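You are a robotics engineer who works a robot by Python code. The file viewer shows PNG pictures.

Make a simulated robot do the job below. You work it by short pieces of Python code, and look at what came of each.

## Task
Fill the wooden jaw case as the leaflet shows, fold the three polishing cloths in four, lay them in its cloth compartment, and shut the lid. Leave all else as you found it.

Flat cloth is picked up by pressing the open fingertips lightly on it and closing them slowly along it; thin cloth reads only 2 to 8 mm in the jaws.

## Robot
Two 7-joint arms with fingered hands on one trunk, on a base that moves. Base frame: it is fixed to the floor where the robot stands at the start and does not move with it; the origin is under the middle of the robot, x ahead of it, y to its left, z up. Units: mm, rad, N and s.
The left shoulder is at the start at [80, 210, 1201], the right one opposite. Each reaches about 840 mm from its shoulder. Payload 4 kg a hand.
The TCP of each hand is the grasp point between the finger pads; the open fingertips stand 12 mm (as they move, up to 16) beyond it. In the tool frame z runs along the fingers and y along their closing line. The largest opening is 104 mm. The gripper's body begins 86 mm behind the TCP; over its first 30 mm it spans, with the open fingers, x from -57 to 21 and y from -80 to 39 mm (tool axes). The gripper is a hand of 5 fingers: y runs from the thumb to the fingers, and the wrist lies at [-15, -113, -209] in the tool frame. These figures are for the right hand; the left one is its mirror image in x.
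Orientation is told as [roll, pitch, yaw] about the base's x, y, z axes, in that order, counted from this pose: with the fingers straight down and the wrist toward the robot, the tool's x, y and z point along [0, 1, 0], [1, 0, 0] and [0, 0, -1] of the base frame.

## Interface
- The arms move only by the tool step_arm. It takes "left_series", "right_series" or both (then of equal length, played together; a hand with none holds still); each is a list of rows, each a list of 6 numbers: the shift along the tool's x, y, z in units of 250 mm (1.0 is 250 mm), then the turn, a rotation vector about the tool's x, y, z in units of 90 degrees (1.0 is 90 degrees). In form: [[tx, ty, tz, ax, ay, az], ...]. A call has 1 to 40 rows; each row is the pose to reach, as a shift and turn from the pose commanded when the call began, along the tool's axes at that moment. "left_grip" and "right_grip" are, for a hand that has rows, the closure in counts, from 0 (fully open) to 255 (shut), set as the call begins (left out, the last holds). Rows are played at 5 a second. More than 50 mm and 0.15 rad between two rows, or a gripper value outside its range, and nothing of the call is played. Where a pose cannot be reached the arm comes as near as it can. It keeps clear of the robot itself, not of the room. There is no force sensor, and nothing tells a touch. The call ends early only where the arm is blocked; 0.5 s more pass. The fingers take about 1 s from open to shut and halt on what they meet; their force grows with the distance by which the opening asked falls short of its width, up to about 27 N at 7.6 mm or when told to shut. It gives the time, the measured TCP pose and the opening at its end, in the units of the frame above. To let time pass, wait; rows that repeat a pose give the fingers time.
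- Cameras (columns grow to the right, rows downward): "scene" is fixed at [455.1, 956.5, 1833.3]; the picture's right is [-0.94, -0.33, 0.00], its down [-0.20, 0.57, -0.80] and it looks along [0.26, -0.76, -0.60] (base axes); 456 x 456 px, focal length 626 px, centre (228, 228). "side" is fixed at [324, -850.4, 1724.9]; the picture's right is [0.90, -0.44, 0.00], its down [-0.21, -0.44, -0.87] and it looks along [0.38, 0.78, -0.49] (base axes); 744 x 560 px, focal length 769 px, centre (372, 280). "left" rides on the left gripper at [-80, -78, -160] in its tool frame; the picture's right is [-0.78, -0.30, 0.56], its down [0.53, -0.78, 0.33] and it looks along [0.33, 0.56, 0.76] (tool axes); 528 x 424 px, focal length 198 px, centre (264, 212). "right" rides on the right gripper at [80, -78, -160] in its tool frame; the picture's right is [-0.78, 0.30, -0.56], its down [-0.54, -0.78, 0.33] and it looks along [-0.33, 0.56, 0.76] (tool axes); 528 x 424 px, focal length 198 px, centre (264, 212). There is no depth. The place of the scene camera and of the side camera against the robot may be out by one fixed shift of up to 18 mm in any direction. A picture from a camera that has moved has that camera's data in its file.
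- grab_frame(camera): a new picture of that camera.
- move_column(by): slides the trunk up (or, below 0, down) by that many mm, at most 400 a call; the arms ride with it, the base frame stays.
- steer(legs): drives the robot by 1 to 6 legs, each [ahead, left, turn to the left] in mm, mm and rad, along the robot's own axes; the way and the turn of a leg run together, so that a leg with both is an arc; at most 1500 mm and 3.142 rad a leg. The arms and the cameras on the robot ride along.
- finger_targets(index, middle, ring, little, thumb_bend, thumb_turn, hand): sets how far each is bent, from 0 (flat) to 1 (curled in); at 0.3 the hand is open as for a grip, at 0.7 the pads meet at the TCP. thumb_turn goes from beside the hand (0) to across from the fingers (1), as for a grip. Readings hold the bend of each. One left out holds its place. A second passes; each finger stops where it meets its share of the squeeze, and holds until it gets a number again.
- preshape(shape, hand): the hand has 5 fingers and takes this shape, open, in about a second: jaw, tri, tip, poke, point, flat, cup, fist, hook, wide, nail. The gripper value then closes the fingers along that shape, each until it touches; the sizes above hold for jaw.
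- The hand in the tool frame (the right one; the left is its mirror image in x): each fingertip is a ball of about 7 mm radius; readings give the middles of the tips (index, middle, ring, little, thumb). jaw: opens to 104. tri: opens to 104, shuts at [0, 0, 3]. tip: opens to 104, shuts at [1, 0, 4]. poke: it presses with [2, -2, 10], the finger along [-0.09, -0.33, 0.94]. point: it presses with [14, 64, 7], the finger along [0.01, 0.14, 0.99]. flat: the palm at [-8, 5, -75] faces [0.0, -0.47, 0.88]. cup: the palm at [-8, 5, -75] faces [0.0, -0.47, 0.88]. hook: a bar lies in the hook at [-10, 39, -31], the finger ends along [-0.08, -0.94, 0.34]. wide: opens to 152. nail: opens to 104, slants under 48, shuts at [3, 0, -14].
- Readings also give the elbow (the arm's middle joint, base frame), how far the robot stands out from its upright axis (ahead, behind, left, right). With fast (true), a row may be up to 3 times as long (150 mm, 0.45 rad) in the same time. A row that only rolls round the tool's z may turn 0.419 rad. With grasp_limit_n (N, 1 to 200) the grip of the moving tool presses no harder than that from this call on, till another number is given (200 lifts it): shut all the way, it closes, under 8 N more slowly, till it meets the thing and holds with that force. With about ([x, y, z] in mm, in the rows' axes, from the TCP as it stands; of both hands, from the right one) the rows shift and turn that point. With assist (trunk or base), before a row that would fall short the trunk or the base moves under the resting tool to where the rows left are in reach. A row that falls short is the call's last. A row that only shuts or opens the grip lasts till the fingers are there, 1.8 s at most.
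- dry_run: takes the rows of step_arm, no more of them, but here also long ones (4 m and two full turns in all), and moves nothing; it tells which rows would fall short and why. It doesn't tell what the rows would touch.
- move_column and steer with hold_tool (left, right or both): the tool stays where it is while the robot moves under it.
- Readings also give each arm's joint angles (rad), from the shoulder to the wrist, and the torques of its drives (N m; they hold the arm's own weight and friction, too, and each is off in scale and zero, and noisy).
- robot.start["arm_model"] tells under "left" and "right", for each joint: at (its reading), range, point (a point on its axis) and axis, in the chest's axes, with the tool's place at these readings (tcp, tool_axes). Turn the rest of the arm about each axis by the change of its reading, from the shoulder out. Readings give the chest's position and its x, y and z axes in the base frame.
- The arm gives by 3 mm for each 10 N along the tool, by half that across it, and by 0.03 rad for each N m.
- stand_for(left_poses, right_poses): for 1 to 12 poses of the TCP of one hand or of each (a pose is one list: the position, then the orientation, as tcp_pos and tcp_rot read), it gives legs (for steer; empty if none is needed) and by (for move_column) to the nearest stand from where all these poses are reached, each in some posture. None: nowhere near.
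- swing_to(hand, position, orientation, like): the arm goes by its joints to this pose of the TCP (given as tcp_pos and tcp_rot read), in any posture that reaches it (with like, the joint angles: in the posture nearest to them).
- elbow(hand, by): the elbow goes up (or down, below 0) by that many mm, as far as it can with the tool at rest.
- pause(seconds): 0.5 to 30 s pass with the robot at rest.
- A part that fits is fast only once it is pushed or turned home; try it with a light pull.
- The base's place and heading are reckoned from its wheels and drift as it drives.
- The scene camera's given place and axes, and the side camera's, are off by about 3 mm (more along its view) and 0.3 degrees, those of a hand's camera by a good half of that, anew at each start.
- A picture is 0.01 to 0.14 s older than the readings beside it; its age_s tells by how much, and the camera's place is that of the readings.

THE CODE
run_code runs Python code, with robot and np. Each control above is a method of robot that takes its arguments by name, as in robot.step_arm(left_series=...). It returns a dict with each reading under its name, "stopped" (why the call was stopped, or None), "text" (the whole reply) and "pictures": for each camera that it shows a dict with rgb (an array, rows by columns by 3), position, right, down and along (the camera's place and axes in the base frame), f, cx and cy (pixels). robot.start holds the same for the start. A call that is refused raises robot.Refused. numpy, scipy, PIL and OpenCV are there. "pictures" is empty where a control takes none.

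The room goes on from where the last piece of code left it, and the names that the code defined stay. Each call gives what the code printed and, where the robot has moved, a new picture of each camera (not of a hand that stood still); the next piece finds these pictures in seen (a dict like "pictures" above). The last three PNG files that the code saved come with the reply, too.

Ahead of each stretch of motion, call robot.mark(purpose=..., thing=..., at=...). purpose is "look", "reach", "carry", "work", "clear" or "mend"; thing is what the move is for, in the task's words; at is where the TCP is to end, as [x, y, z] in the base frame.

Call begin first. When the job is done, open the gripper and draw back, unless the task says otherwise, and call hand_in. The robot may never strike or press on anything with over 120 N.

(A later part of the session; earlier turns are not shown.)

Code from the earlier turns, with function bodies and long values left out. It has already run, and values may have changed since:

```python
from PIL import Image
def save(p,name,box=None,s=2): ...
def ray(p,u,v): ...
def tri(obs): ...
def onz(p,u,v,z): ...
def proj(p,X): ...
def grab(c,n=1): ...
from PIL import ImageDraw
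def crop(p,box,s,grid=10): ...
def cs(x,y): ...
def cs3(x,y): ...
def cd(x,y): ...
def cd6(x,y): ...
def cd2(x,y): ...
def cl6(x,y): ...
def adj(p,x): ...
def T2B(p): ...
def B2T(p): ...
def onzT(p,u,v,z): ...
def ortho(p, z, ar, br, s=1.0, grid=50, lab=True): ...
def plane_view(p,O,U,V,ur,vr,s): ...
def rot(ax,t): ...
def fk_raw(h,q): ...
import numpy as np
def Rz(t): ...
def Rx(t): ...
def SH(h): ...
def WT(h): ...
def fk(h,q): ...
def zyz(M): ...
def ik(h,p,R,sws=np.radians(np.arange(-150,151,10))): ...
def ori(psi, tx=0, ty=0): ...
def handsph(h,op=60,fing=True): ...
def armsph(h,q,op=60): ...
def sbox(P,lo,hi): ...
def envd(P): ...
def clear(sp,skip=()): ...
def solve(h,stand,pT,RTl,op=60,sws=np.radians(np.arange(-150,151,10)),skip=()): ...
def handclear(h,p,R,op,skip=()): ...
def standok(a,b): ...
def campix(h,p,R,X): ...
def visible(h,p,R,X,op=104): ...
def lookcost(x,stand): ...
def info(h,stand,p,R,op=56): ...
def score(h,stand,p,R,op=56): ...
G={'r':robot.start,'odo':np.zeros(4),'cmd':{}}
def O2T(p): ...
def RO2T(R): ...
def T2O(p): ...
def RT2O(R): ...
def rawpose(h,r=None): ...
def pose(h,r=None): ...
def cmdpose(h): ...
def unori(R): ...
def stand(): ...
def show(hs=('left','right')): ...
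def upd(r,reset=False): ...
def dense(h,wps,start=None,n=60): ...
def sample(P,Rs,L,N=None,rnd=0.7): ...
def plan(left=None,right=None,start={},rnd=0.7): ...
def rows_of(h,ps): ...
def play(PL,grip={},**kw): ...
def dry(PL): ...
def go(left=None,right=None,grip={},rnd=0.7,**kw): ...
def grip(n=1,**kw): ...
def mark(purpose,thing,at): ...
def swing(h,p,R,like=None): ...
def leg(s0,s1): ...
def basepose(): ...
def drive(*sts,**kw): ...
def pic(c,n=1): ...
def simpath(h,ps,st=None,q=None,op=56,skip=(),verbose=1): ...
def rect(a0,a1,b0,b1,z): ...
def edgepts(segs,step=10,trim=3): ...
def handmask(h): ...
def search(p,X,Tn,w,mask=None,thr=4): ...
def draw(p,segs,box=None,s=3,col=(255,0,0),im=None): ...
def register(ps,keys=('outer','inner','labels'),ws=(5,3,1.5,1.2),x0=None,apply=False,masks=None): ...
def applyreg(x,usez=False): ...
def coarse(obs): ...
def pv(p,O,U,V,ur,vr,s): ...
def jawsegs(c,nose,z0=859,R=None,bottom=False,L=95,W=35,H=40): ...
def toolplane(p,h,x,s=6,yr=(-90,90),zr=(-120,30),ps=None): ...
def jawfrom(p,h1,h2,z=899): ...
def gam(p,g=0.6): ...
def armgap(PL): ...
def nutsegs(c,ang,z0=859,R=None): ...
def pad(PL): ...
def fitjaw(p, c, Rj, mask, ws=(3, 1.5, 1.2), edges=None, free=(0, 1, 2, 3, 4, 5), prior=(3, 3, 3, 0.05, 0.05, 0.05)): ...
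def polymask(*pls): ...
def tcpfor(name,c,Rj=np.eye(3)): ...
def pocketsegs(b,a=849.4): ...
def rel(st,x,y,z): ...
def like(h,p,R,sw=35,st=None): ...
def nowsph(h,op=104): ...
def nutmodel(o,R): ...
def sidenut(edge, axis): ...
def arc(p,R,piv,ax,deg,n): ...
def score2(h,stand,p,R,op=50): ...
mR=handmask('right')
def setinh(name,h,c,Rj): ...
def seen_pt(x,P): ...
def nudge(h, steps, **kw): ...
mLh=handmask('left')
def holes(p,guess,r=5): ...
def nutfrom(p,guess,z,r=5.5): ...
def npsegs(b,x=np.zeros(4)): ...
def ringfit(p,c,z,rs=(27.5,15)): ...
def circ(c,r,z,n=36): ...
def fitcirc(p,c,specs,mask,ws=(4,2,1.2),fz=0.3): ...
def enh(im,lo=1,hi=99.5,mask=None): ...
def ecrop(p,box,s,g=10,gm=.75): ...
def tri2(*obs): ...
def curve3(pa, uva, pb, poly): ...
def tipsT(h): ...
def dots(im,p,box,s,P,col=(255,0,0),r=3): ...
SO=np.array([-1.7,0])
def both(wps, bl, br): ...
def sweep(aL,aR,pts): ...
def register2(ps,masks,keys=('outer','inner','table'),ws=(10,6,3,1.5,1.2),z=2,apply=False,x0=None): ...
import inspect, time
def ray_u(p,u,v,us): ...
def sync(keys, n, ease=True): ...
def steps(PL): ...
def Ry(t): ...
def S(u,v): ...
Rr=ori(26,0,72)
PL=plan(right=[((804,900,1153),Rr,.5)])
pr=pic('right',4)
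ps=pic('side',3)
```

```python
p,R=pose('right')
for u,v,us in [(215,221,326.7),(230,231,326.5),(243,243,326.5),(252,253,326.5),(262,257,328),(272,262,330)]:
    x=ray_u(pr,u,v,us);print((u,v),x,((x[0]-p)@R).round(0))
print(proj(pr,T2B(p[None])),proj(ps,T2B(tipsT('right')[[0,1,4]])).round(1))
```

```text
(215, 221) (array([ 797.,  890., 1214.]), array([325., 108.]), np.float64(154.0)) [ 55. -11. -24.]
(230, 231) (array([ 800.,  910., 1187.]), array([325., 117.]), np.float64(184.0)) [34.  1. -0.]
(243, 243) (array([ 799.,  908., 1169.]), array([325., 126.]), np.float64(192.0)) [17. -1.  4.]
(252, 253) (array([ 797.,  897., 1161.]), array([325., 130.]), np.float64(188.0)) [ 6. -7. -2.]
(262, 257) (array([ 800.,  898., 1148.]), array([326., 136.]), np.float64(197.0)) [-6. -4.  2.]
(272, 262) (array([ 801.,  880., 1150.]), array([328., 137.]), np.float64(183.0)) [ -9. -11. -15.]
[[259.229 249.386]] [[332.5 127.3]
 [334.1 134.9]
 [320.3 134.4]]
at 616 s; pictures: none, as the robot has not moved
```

```python
pl=pic('left',3)
ecrop(pl,(270,120,470,290),6,10).save('c.png')
for d in [(0,0,0),(0,10,0),(10,0,0),(0,0,10)]:print(d,proj(pl,T2B(np.array([[805,935,1105.]])+d)).round(1))
print(proj(pl,T2B(tipsT('right')[[0,1,4]])).round(1))
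```

```text
(0, 0, 0) [[404.4 231.1]]
(0, 10, 0) [[409.7 238.1]]
(10, 0, 0) [[399.4 233.1]]
(0, 0, 10) [[398.1 234.5]]
[[353.7 237.7]
 [361.6 230.1]
 [361.3 214.8]]
at 616 s; pictures: c.png
```

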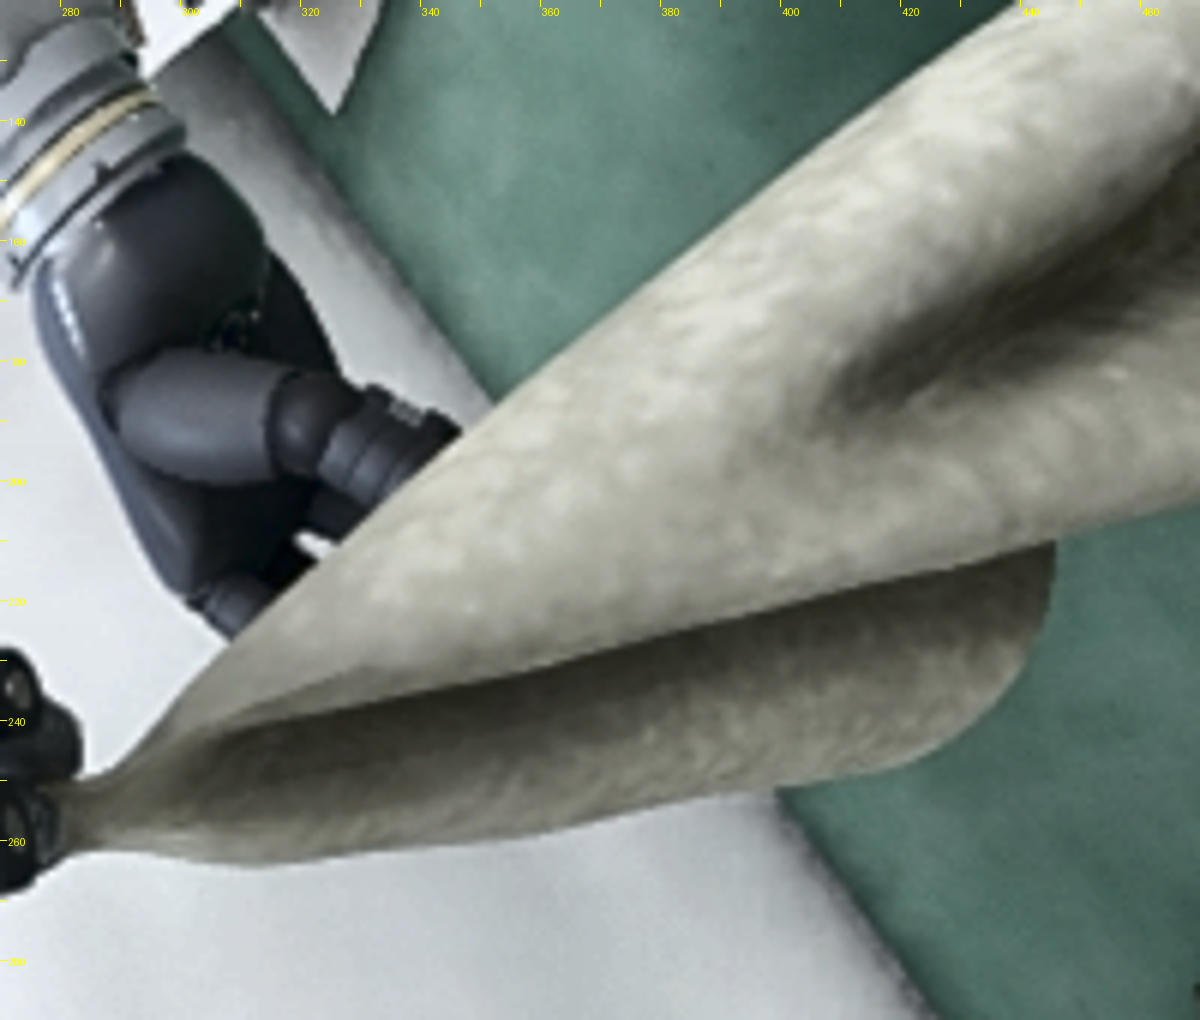

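```python
grip(right=255,n=3,grasp_limit_n=200)
pr=pic('right',3)
ecrop(pr,(170,170,330,320),7,10).save('a.png')
cl,cr=cmdpose('left'),cmdpose('right')
print(np.linalg.norm(cl[0]-cr[0]))
PL=sync({'left':[cl,((762,888,1270),ori(-88,0,55)),((770,885,1265),ori(-85,-15,48))],
         'right':[cr,((795,808,1178),ori(28,-10,45)),((782,755,1258),ori(30,-22,12))]},14)
steps(PL);print(armgap(PL),[int(np.linalg.norm(a[0]-b[0])) for a,b in zip(PL['left'],PL['right'])])
for h in PL: simpath(h,PL[h],op=0)
```

```text
right joints allow a turn about the tool's z of: [1.396, -1.047]
t 617.6 stopped None stand [ 198.8  813.7    0.7 1220.7]
right [ 803.6  900.2 1153.9] [25.8  0.2 72. ] open 0.0 tri q [0.305, 1.3, -1.082, 0.958, 2.133, -0.932, 0.29] elb [ 546.  503. 1134.]
134.2572158209755
left max mm 2.2 max rad 0.047
right max mm 16.2 max rad 0.108
[65, 68, 73, 79, 85, 88, 86, 81, 77, 73, 72, 72, 72, 72] [131, 128, 126, 125, 125, 126, 126, 125, 124, 124, 124, 126, 128, 130]
left rows 14 clear (217.0, 'wall2', 35, 0) margin (0.51, 6, 1) end sw 33 [ 0.43  1.34 -0.53  1.55  1.32 -1.43 -1.08]
right rows 14 clear (169.1, 'case', 35, 0) margin (0.23, 2, 13) end sw 93 [ 0.79  1.94 -1.27  1.52  1.7  -0.85  0.5 ]
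at 619 s; pictures: scene, right, side, a.png
```

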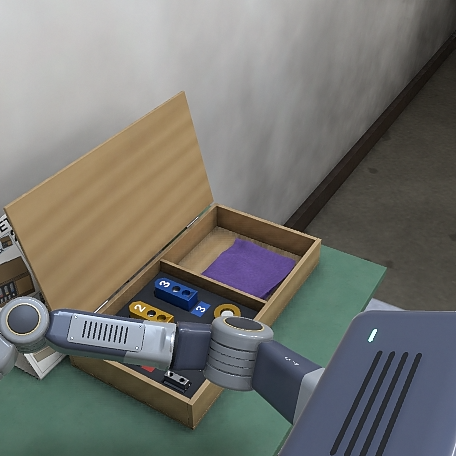

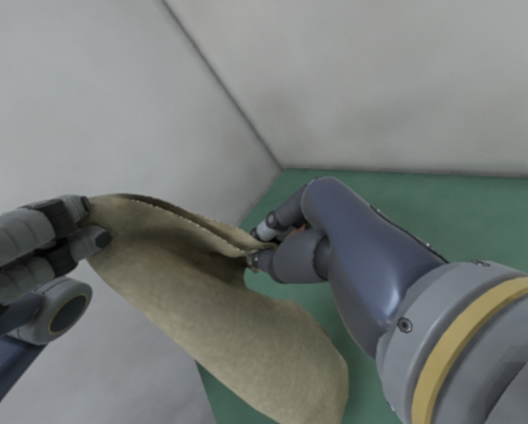

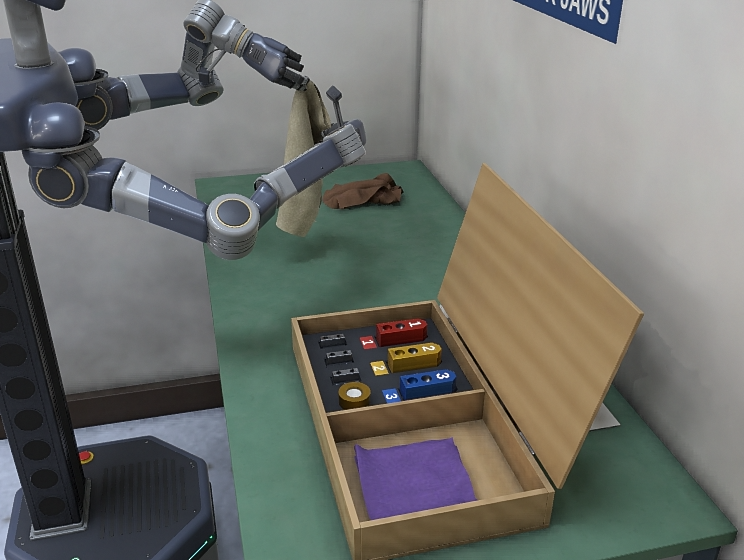

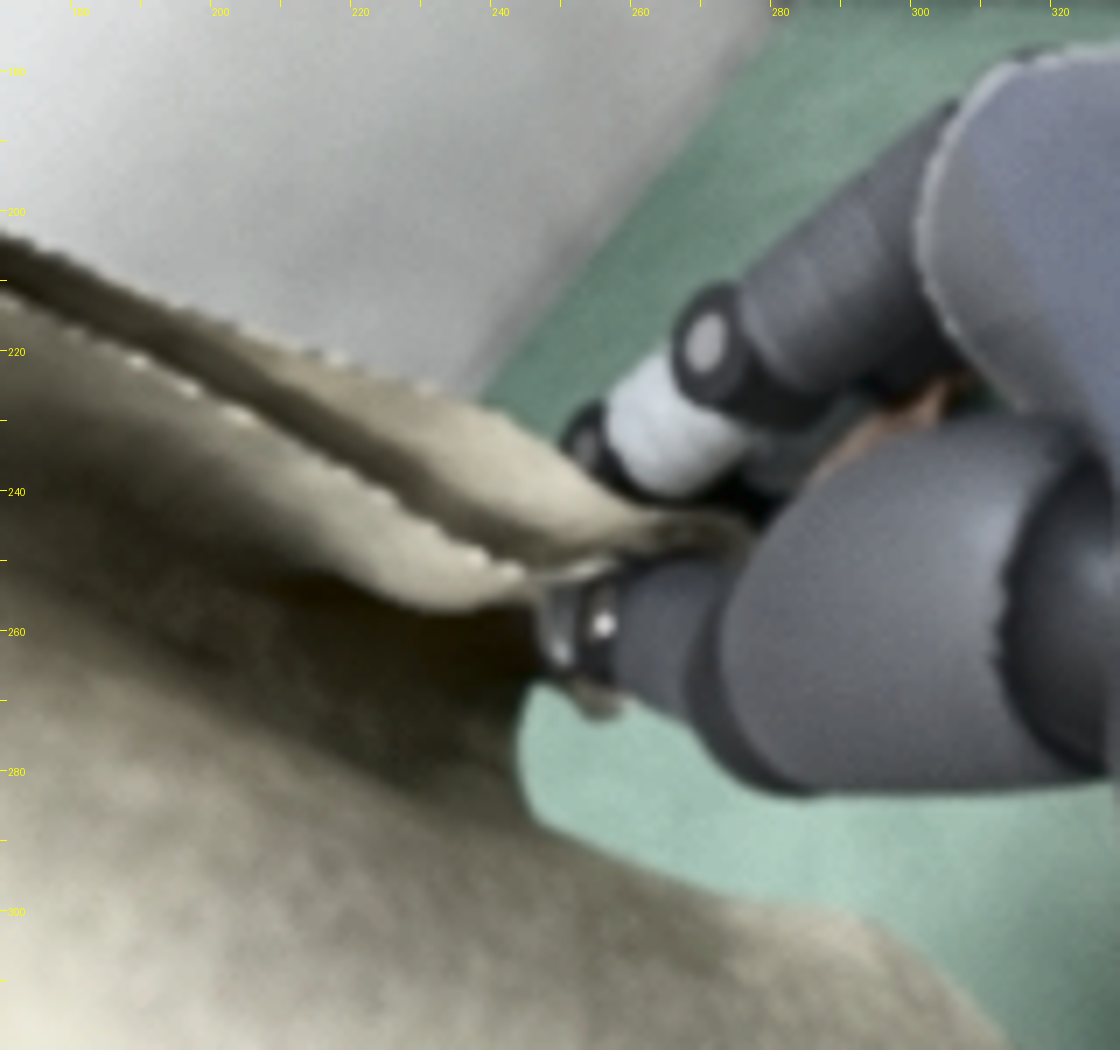

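```python
PL=sync({'left':[cl,((765,888,1262),ori(-88,0,55)),((785,885,1245),ori(-85,-15,48))],
         'right':[cr,((800,806,1170),ori(28,-10,45)),((797,755,1238),ori(30,-22,12))]},13)
print(armgap(PL),[int(np.linalg.norm(a[0]-b[0])) for a,b in zip(PL['left'],PL['right'])])
mark('work','cream polishing cloth, first fold',(797,755,1238))
play(PL);show();time.sleep(3)
ps=pic('side',3);pr=pic('right',3);pl=pic('left',2)
ecrop(ps,(250,50,400,280),5,10).save('a.png')
Image.fromarray(gam(pr,.75)['rgb']).resize((1056,848),Image.BICUBIC).save('b.png')
Image.fromarray(gam(pl,.75)['rgb']).resize((1056,848),Image.BICUBIC).save('c.png')
```

```text
[66, 69, 75, 82, 88, 90, 85, 80, 76, 73, 72, 72, 72] [131, 128, 127, 126, 127, 128, 127, 126, 125, 125, 126, 128, 130]
left joints allow a turn about the tool's z of: [2.443, -4.189] | right joints allow a turn about the tool's z of: [0.0, -1.745]
t 622.9 stopped None stand [ 198.5  811.8    0.7 1219.2]
left [ 784.6  883.  1245.6] [-84.8 -15.3  48.4] open 0.3 tri q [0.501, 1.349, -0.66, 1.536, 1.391, -1.3, -1.11] elb [ 518. 1176. 1139.]
right [ 795.1  756.4 1239.4] [ 30.  -21.9  11.9] open 0.0 tri q [0.712, 1.791, -1.194, 1.492, 1.534, -0.939, 0.501] elb [ 494.  398. 1278.]
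at 624 s; pictures: scene, right, left, side, a.png, b.png, c.png
```

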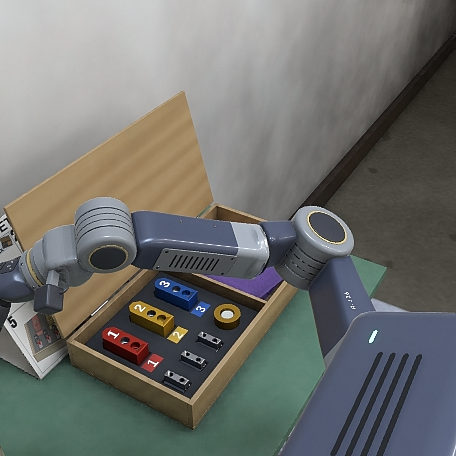

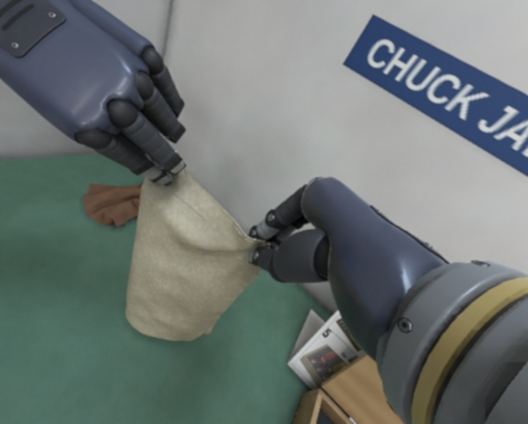

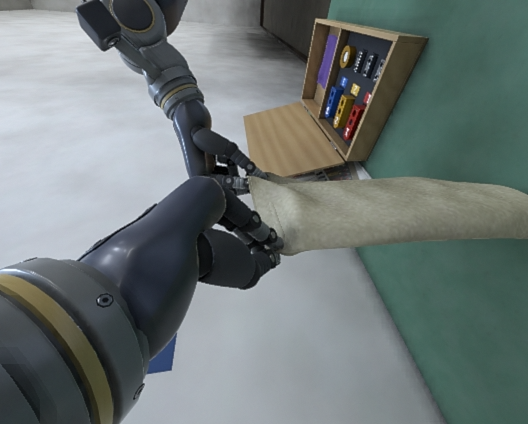

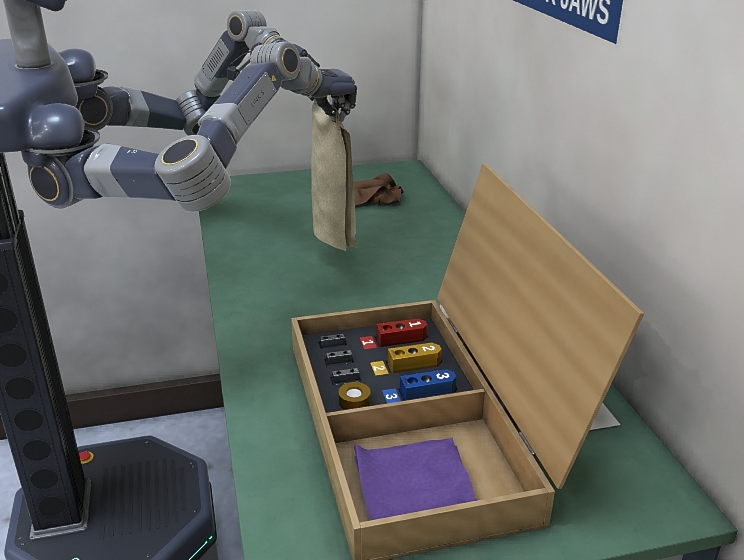

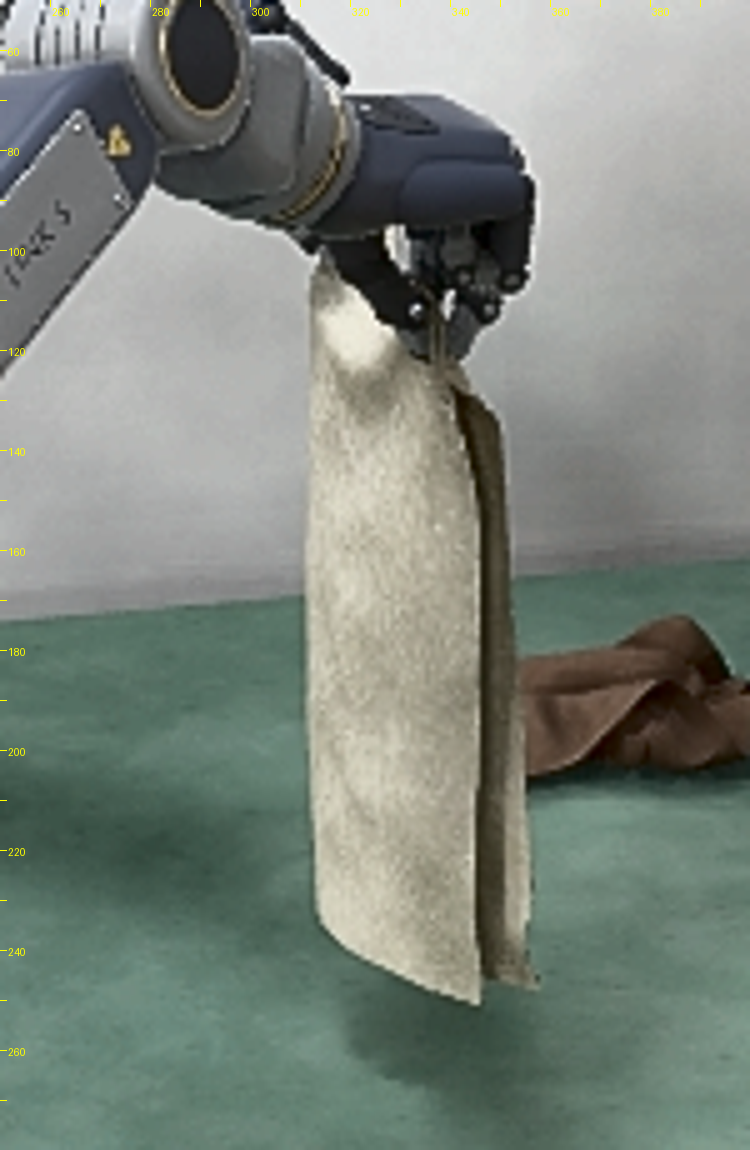

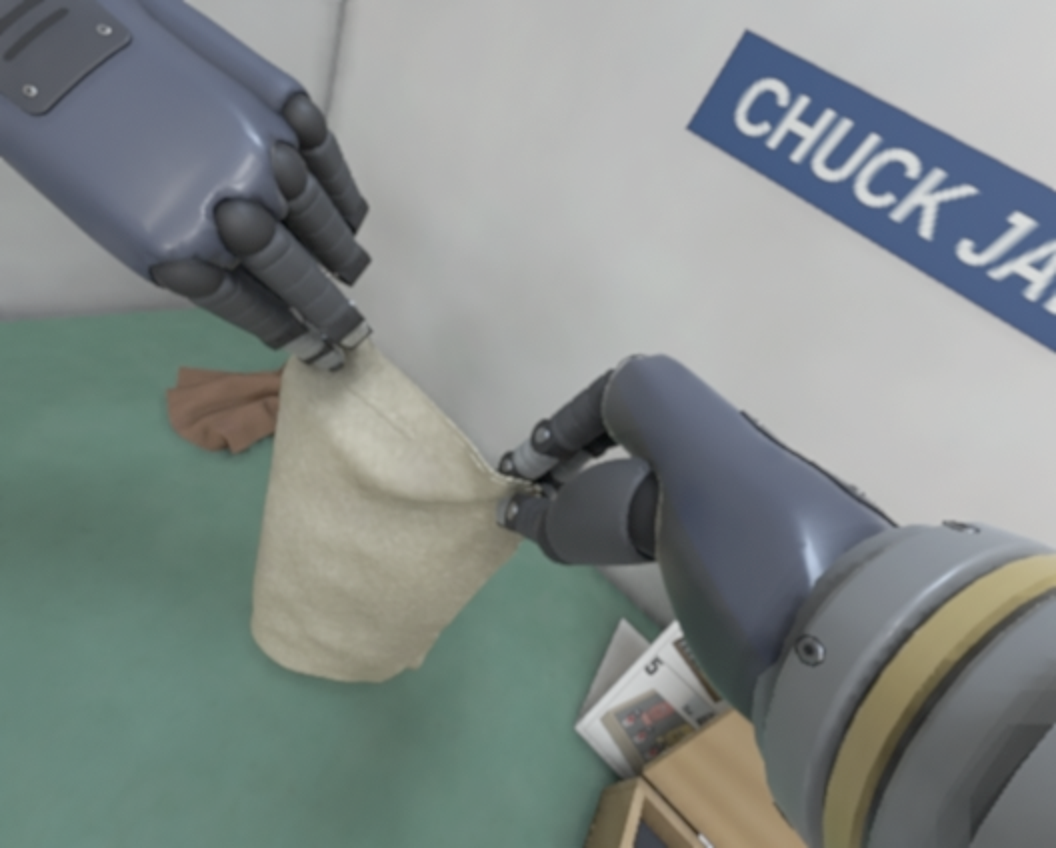

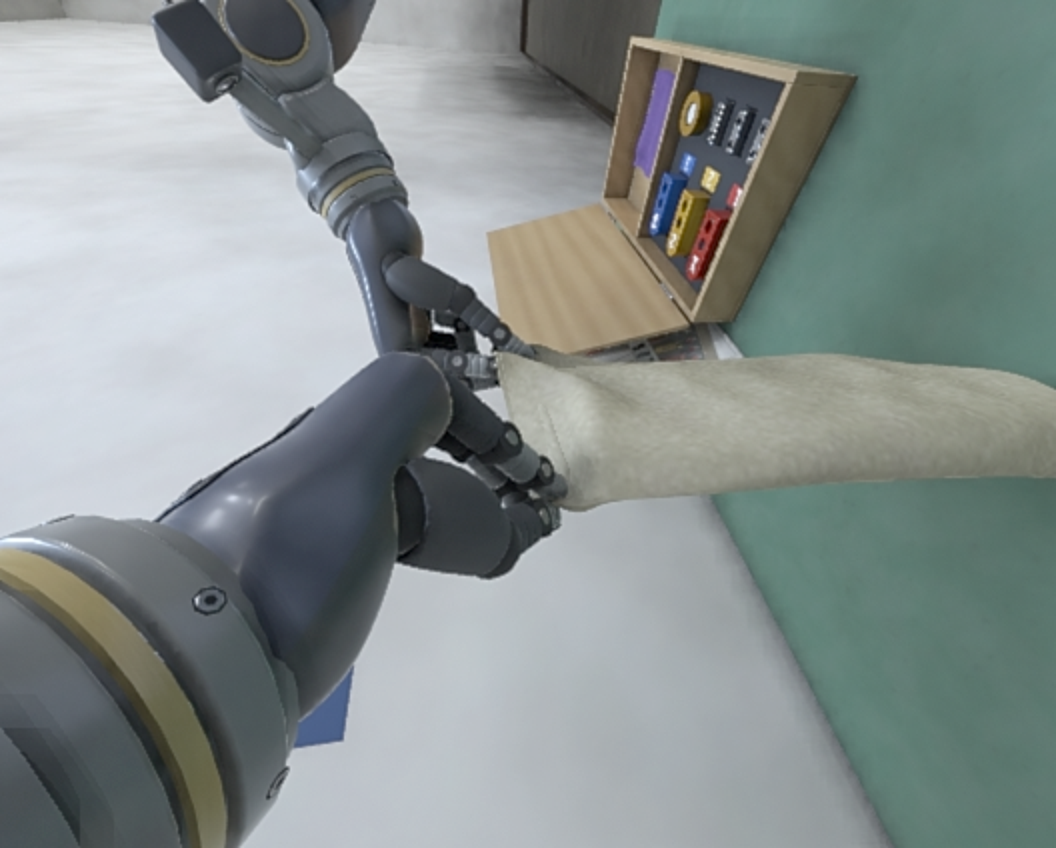

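```python
def S(u,v): return (ps,u+SO[0],v+SO[1])
tri2(S(345.5,250.5),(pr,203,336))
tri2(S(357.5,247.5),(pr,210.5,333))
tri2(S(314,235),(pr,127,318))
ecrop(pr,(110,260,260,350),8,10).save('a.png')
def cfold(aF,bL,bR,zf,Lr=315):
    # aF far edge, zf floor (top of what lies there)
    k=[(aF+22,Lr+22,(-85,-15,45),(30,-25,8)),(aF+8,Lr-2,(-85,-15,45),(31,-25,6)),(aF-60,Lr-18,(-85,-14,42),(33,-22,4)),(aF-130,Lr-62,(-85,-12,38),(36,-18,2)),(aF-185,Lr-118,(-85,-10,33),(40,-13,0)),(aF-208,Lr-158,(-85,-8,28),(42,-10,0))]
    k2=[(aF-150,132,(-82,-7,24),(40,-10,0)),(aF-85,98,(-76,-6,18),(37,-10,0)),(aF-38,55,(-70,-5,12),(34,-10,0)),(aF-20,22,(-66,-4,8),(32,-10,0))]
    f=lambda kk:{'left':[((a,bL,zf+h+4),ori(*l)) for a,h,l,r in kk],'right':[((a,bR,zf+h),ori(*r)) for a,h,l,r in kk]}
    return f(k),f(k2)
K1,K2=cfold(882,138,8,882)
P1=sync(K1,20);P2=sync({h:[K1[h][-1]]+K2[h] for h in K1},14)
for st_ in [(180,75,0,1221),(160,75,0,1221),(180,75,0,1170)]:
  for h in ('left','right'):
    simpath(h,P1[h]+P2[h],st=np.array(st_,float),op=0)
for h in K2: print(h,[handclear(h,np.array(K2[h][-1][0],float),K2[h][-1][1],o) for o in (0,20,30)])
```

```text
[815.8 749.4 932.7] miss [11.6, 11.6]
[835.2 742.5 937.9] miss [4.4, 4.4]
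[757.  874.8 913.9] miss [1.9, 1.9]
Traceback (most recent call last):
  File "code238", line 16, in <module>
    simpath(h,P1[h]+P2[h],st=np.array(st_,float),op=0)
    ~~~~~~~^^^^^^^^^^^^^^^^^^^^^^^^^^^^^^^^^^^^^^^^^^^
ValueError: The truth value of an array with more than one element is ambiguous. Use a.any() or a.all()
at 624 s; pictures: a.png
```

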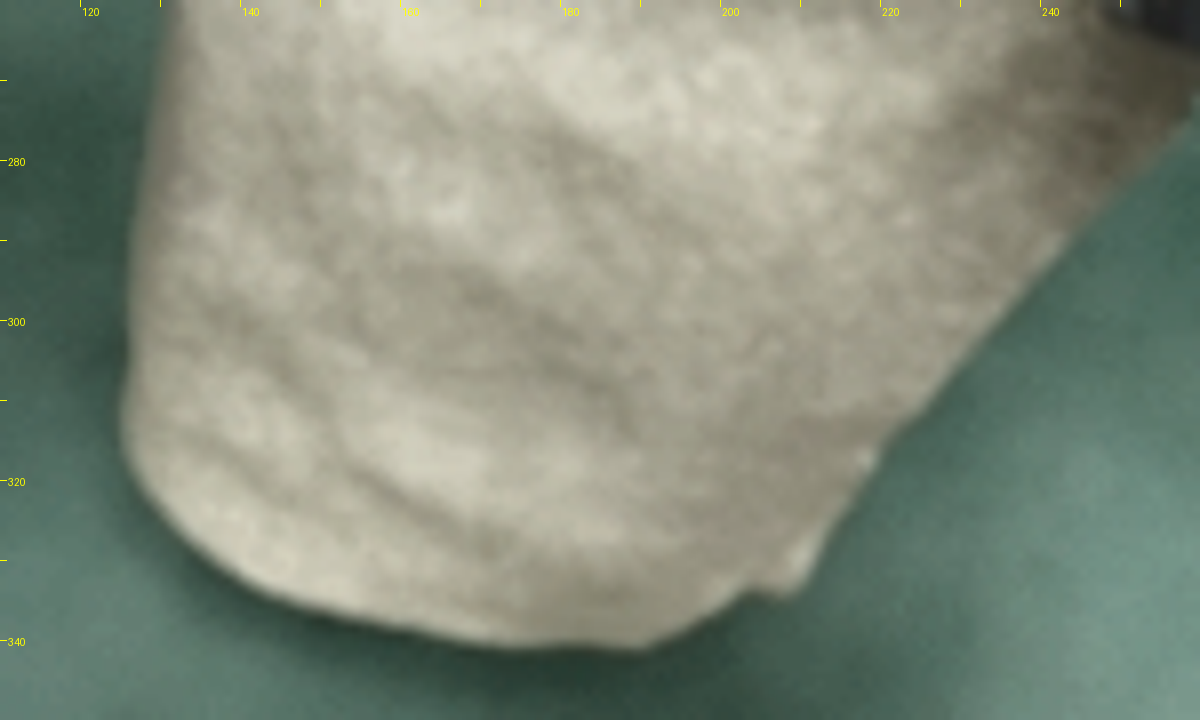

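```python
tri2(S(345.5,250.5),(pr,190,341))
for st_ in [(180,75,0,1221),(160,75,0,1221),(160,50,0,1221),(180,75,0,1170)]:
  print(st_)
  for h in ('left','right'):
    simpath(h,P1[h]+P2[h],st=st_,op=0)
for h in K2: print(h,[handclear(h,np.array(K2[h][-1][0],float),K2[h][-1][1],o) for o in (0,20,30)])
```

```text
[808.5 761.5 922.4] miss [1.0, 1.0]
(180, 75, 0, 1221)
jump at 0 [-0.24  0.15  0.   -0.72  0.07  0.1  -0.42]
left rows 34 clear (27.4, 'case', 0, 33) margin (0.63, 6, 19) end sw 39 [ 0.18  1.1  -0.76  0.69  1.17 -1.1  -1.03]
jump at 0 [-0.28 -0.11 -0.03 -0.53  0.01  0.1  -0.43]
right rows 34 clear (12.4, 'case', 13, 33) margin (0.48, 2, 0) end sw 75 [ 0.42  1.22 -1.47  1.02  1.17 -0.65  0.07]
(160, 75, 0, 1221)
jump at 0 [-0.3   0.19  0.05 -0.87  0.06  0.1  -0.51]
left rows 34 clear (27.4, 'case', 0, 33) margin (0.48, 4, 33) end sw 36 [ 0.1   1.17 -0.68  0.51  1.17 -1.09 -1.13]
jump at 0 [-0.35 -0.11  0.01 -0.66  0.02  0.09 -0.52]
right rows 34 clear (12.4, 'case', 13, 33) margin (0.49, 2, 0) end sw 72 [ 0.35  1.21 -1.4   0.9   1.22 -0.65 -0.05]
(160, 50, 0, 1221)
jump at 0 [-0.25  0.19  0.05 -0.88  0.09  0.07 -0.54]
left rows 34 clear (27.4, 'case', 0, 33) margin (0.49, 4, 33) end sw 36 [ 0.15  1.16 -0.68  0.52  1.19 -1.11 -1.17]
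jump at 0 [-0.39 -0.09 -0.04 -0.67  0.01  0.12 -0.47]
right rows 34 clear (12.4, 'case', 13, 33) margin (0.47, 2, 0) end sw 75 [ 0.3   1.23 -1.44  0.87  1.21 -0.63  0.03]
(180, 75, 0, 1170)
jump at 0 [-0.27  0.28  0.02 -0.83  0.09  0.05 -0.41]
left rows 34 clear (27.4, 'case', 0, 33) margin (0.54, 6, 19) end sw 39 [ 0.19  1.17 -0.75  0.76  1.16 -1.19 -0.95]
jump at 0 [-0.32 -0.    0.01 -0.63  0.07  0.02 -0.47]
right rows 34 clear (12.4, 'case', 13, 33) margin (0.38, 2, 0) end sw 75 [ 0.44  1.3  -1.43  1.08  1.19 -0.75  0.1 ]
left [(27.4, 'case', 0), (24.6, 'case', 7), (20.9, 'case', 7)]
right [(12.4, 'case', 13), (12.4, 'case', 13), (12.4, 'case', 13)]
at 624 s; pictures: none, as the robot has not moved
```

```python
mark('carry','cream polishing cloth to the cloth compartment',(770,8,1275))
go(left=[((800,885,1282),ori(-85,-15,46),.4)],right=[((790,755,1277),ori(30,-25,8),.4)])
drive((182,75,0));show()
time.sleep(2)
ps=pic('side',2);pr=pic('right',3);pl=pic('left',3);pc=pic('scene',2)
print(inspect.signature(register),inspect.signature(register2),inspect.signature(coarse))
Image.fromarray(gam(pr,.75)['rgb']).resize((1056,848),Image.BICUBIC).save('b.png')
Image.fromarray(gam(pl,.75)['rgb']).resize((1056,848),Image.BICUBIC).save('c.png')
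```

```text
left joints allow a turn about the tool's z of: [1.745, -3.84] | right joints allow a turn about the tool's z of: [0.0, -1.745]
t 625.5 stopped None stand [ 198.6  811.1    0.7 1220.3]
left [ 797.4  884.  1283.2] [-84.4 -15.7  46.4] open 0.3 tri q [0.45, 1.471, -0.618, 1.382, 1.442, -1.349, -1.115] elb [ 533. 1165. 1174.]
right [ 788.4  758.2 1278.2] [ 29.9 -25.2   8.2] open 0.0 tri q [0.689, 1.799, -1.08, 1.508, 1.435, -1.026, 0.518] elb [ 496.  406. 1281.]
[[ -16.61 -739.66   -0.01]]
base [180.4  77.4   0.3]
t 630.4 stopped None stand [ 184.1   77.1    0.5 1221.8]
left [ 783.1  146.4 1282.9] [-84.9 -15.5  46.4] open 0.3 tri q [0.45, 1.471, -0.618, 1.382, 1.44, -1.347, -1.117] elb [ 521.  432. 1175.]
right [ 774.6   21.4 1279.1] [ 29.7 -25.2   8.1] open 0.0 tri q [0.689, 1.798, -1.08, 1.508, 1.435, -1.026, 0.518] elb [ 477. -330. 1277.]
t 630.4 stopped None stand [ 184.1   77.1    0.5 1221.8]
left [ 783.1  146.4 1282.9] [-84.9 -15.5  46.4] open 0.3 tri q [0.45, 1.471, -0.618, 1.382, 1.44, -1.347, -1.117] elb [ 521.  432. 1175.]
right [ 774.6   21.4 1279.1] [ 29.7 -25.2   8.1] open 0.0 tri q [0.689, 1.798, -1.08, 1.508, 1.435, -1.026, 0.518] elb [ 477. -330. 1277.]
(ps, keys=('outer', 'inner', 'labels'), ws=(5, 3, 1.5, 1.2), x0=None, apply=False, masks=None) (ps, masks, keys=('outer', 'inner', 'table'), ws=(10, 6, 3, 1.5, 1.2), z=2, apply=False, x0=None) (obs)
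at 631 s; pictures: scene, right, left, side, b.png, c.png
```

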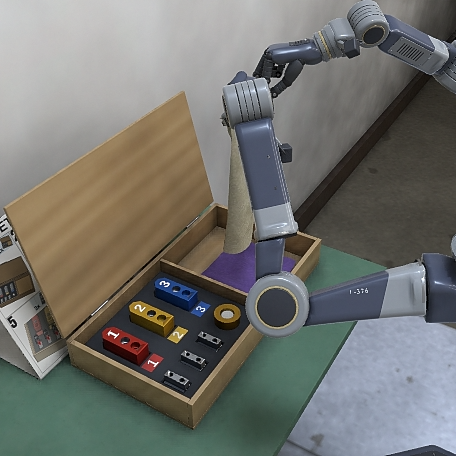

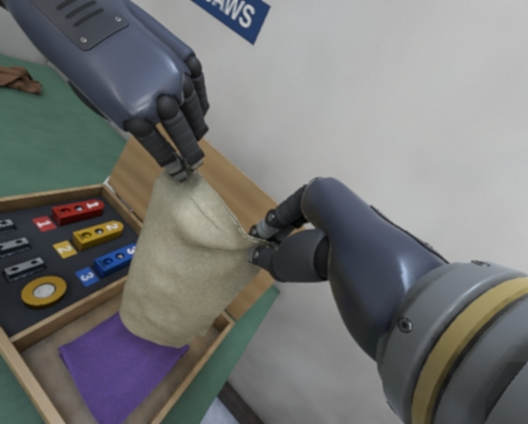

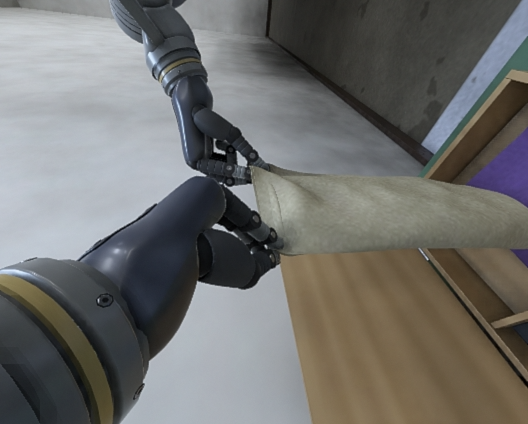

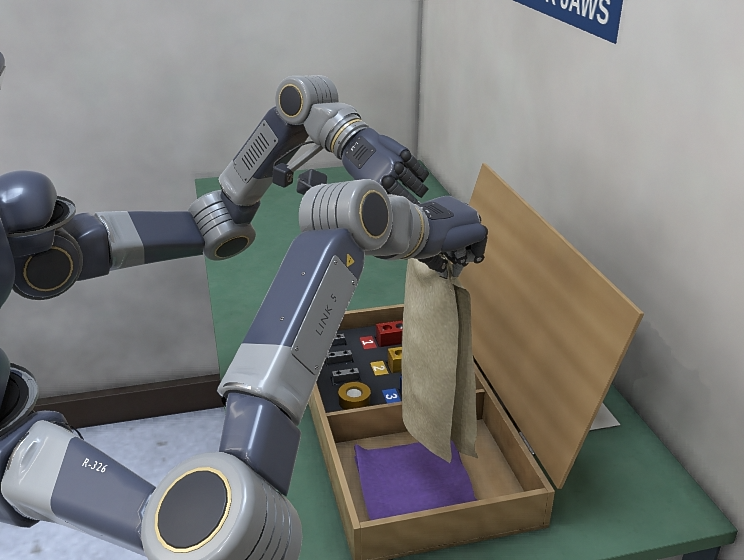

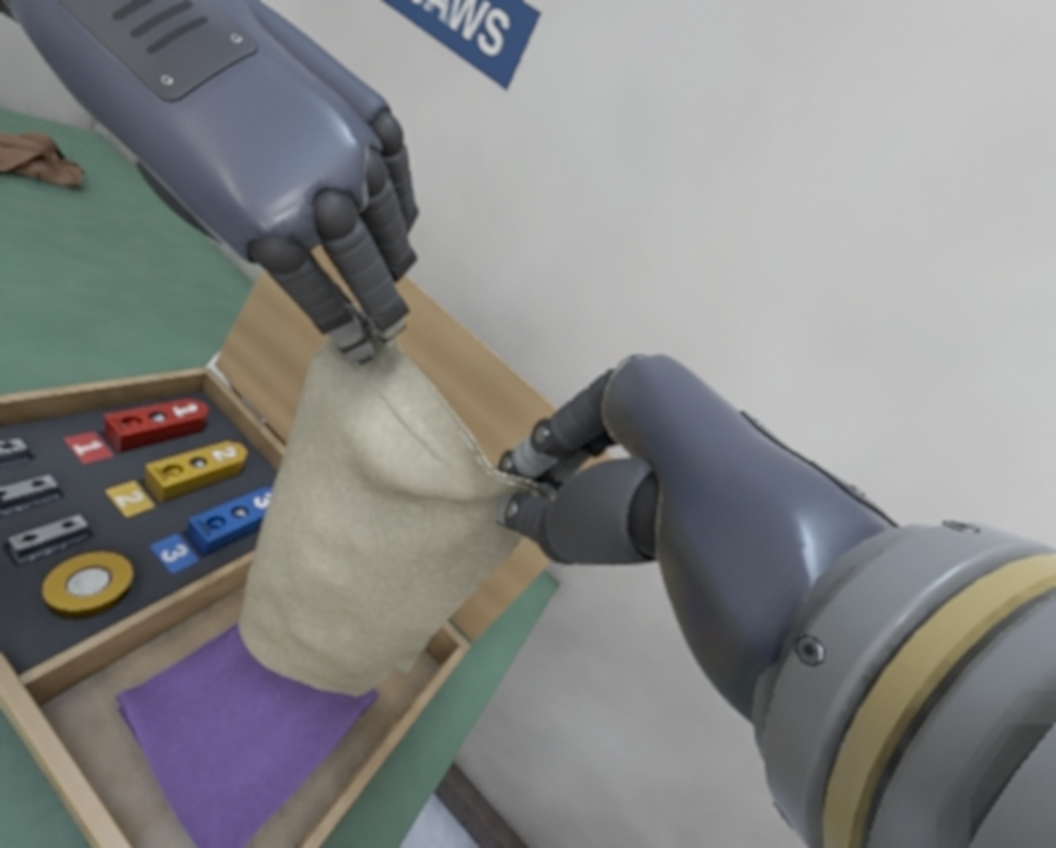

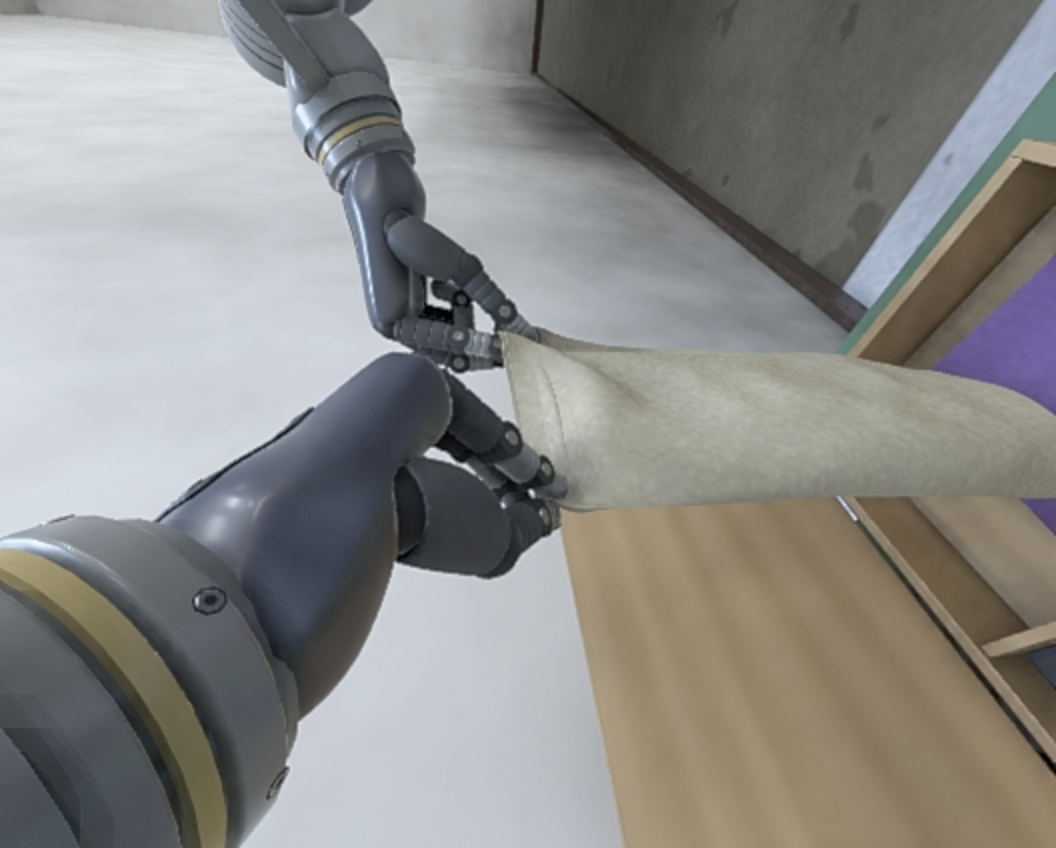

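```python
print(onzT(pr,234.5,323,928.7),'~936,-49.5');print(onzT(pr,11,342,928.7),'~656,194');print(onzT(pr,103,188,928.7),'~926,483')
print(onzT(pl,511,70,928.7),'~646,-49.5');print(onzT(pl,496,329,928.7),'~926,203')
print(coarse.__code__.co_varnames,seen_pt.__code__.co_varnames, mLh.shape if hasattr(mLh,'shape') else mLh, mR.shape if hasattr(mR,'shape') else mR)
```

```text
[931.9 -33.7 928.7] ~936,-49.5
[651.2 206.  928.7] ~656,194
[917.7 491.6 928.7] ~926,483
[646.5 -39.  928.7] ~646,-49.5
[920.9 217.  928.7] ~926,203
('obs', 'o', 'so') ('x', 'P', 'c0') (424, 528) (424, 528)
at 631 s; pictures: none, as the robot has not moved
```

```python
def polymask(base,polys):
    m=Image.fromarray((np.array(base)>0).astype(np.uint8)*255);d=ImageDraw.Draw(m)
    for q in polys:d.polygon([tuple(x) for x in q],fill=val)
    return np.array(m)>0
print(mR.dtype,mR[400,500],mR[20,20],mLh[400,20],mLh[20,500])
val=255 if mR[400,500] else 0
m1=polymask(mR,[[(160,160),(200,160),(270,250),(215,345),(175,355),(112,320)],[(0,0),(130,0),(215,80),(210,180),(160,180)]])
m2=polymask(mLh,[[(245,160),(528,175),(528,255),(270,262)]])
x=register2([pl,pr],[m2,m1],apply=False);print(x)
```

```text
bool True False True False
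shift [ 4.95 12.99  2.    4.44] 202 0.2
[ 4.947 12.99   2.     4.441]
at 631 s; pictures: none, as the robot has not moved
```

```python
for P_ in [(936,-49.5,928.7),(656,194,928.7),(926,483,928.7),(646,-49.5,928.7),(926,203,928.7)]:print(P_,np.round(seen_pt(x,np.array(P_)),1))
ecrop(pr,(0,300,70,380),12,10).save('a.png');ecrop(pr,(190,290,270,360),12,10).save('b.png');ecrop(pl,(460,50,528,120),12,10).save('c.png')
```

```text
(936, -49.5, 928.7) [942.1 -35.9 930.7]
(656, 194, 928.7) [661.1 206.4 930.7]
(926, 483, 928.7) [929.8 496.6 930.7]
(646, -49.5, 928.7) [652.1 -37.1 930.7]
(926, 203, 928.7) [931.  216.6 930.7]
at 631 s; pictures: a.png, b.png, c.png
```

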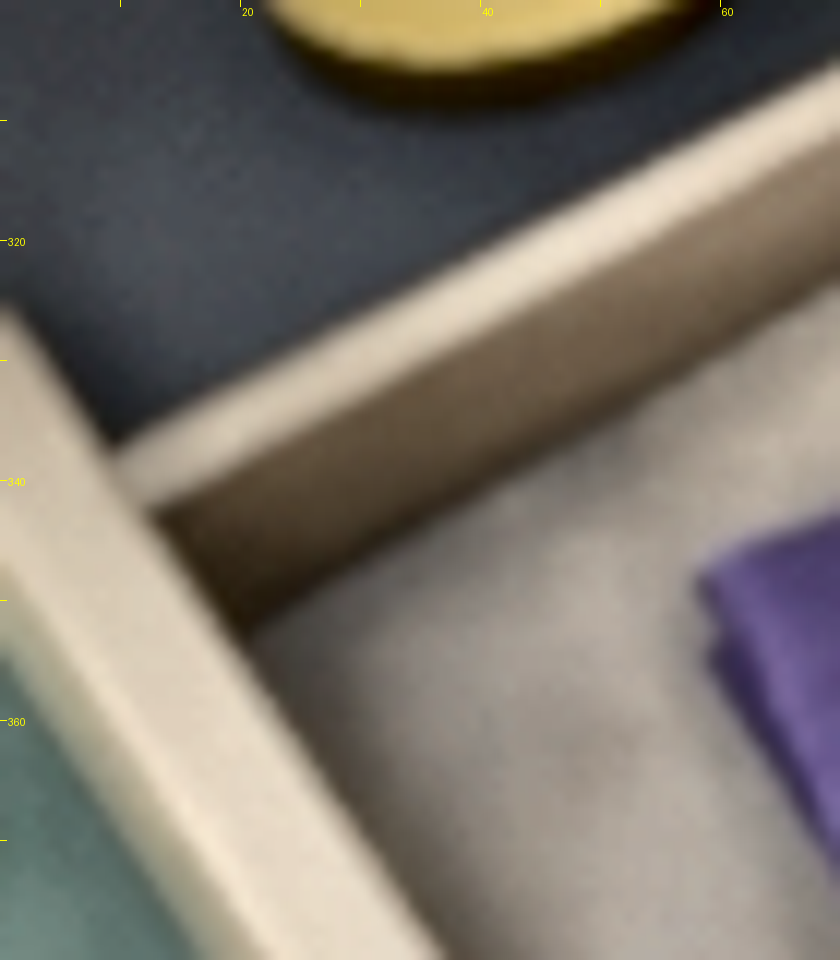

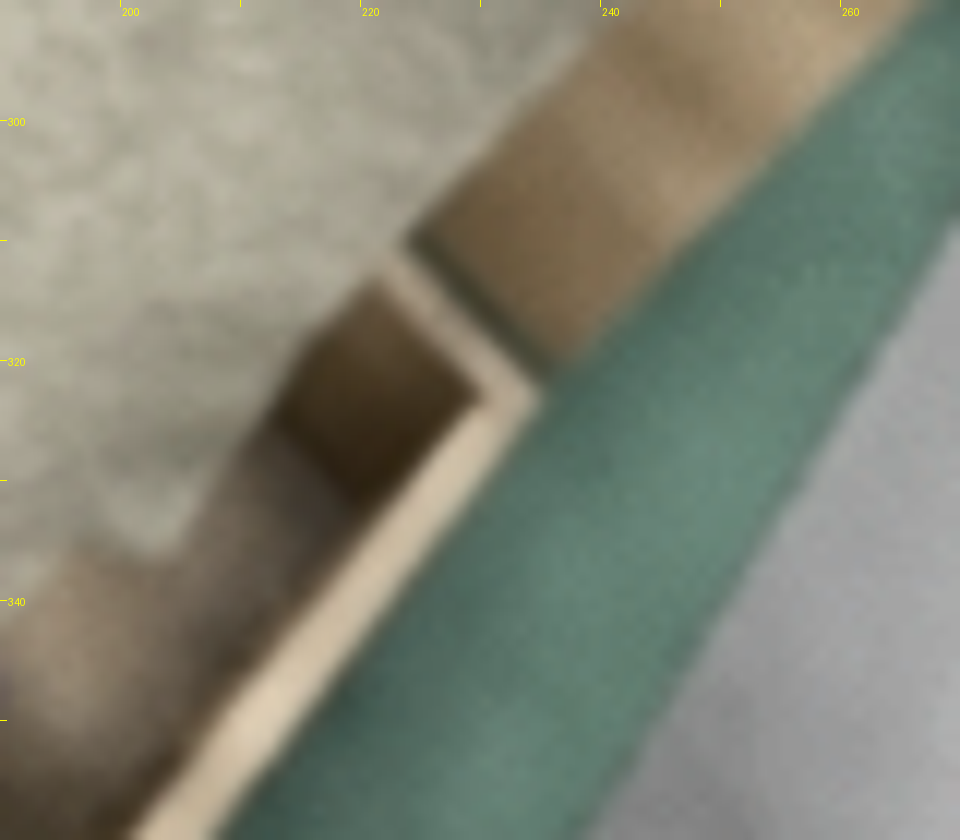

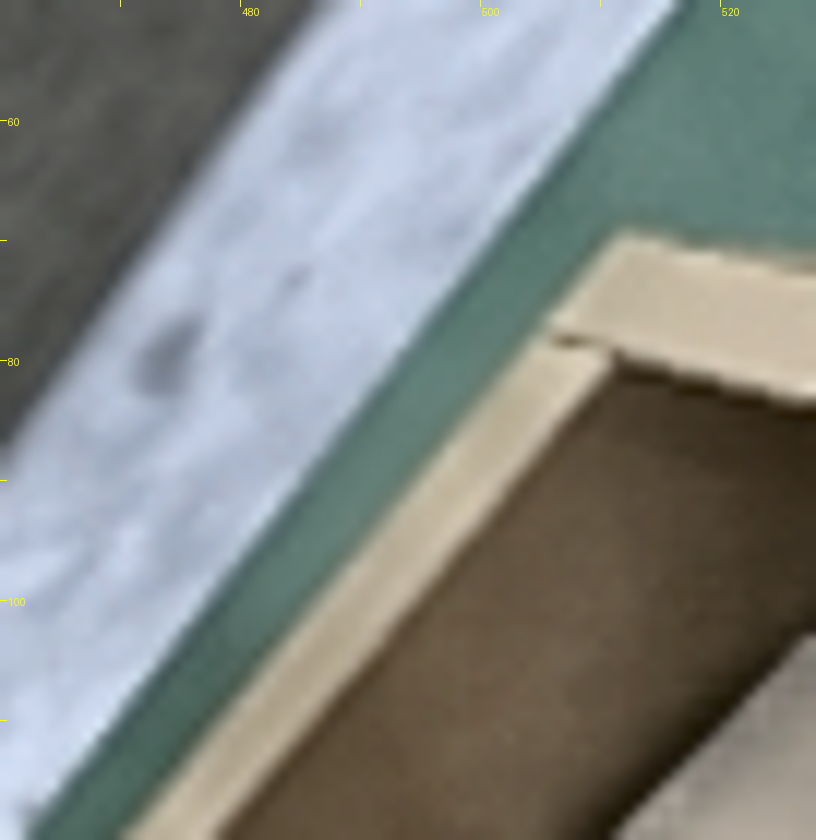

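```python
x=register2([pl,pr],[m2,m1],ws=(2,1.5,1.2),x0=np.array([-4.,13,2,4]),apply=False);print(x)
for P_ in [(936,-49.5,928.7),(656,194,928.7),(926,483,928.7),(646,-49.5,928.7),(926,203,928.7)]:print(P_,np.round(seen_pt(x,np.array(P_)),1))
print(onzT(pr,235,323.3,930.7),onzT(pr,12.3,342.5,930.7),onzT(pl,511.7,69.3,930.7))
```

```text
shift [-5.04 13.06  2.    5.79] 213 0.18
[-5.037 13.055  2.     5.792]
(936, -49.5, 928.7) [932.5 -35.6 930.7]
(656, 194, 928.7) [651.1 206.3 930.7]
(926, 483, 928.7) [919.4 496.8 930.7]
(646, -49.5, 928.7) [642.5 -37.3 930.7]
(926, 203, 928.7) [921.1 216.8 930.7]
[931.  -35.  930.7] [651.9 203.5 930.7] [645.6 -37.4 930.7]
at 631 s; pictures: none, as the robot has not moved
```

```python
x=register2([pl,pr],[m2,m1],ws=(1.5,1.2),x0=x,apply=True);G['cmd'].pop('left',None);G['cmd'].pop('right',None);show()
ps=pic('side',3);pr=pic('right',3);pc=pic('scene',3)
ecrop(ps,(340,380,520,540),6,10).save('a.png');ecrop(pc,(190,180,320,310),8,10).save('b.png')
ortho(pr,878,(640,940),(-60,220),3,50).save('c.png')
```

```text
shift [-5.07 13.04  2.    5.86] 212 0.18
odo [20.483 31.873  0.    -0.056]
t 630.4 stopped None stand [ 188.2   67.5    0.2 1221.8]
left [ 787.6  133.4 1282.9] [-85.2 -15.5  46.4] open 0.3 tri q [0.45, 1.471, -0.618, 1.382, 1.44, -1.347, -1.117] elb [ 528.  421. 1175.]
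right [ 778.4    8.5 1279.1] [ 29.4 -25.2   8.1] open 0.0 tri q [0.689, 1.798, -1.08, 1.508, 1.435, -1.026, 0.518] elb [ 479. -341. 1277.]
at 631 s; pictures: a.png, b.png, c.png
```

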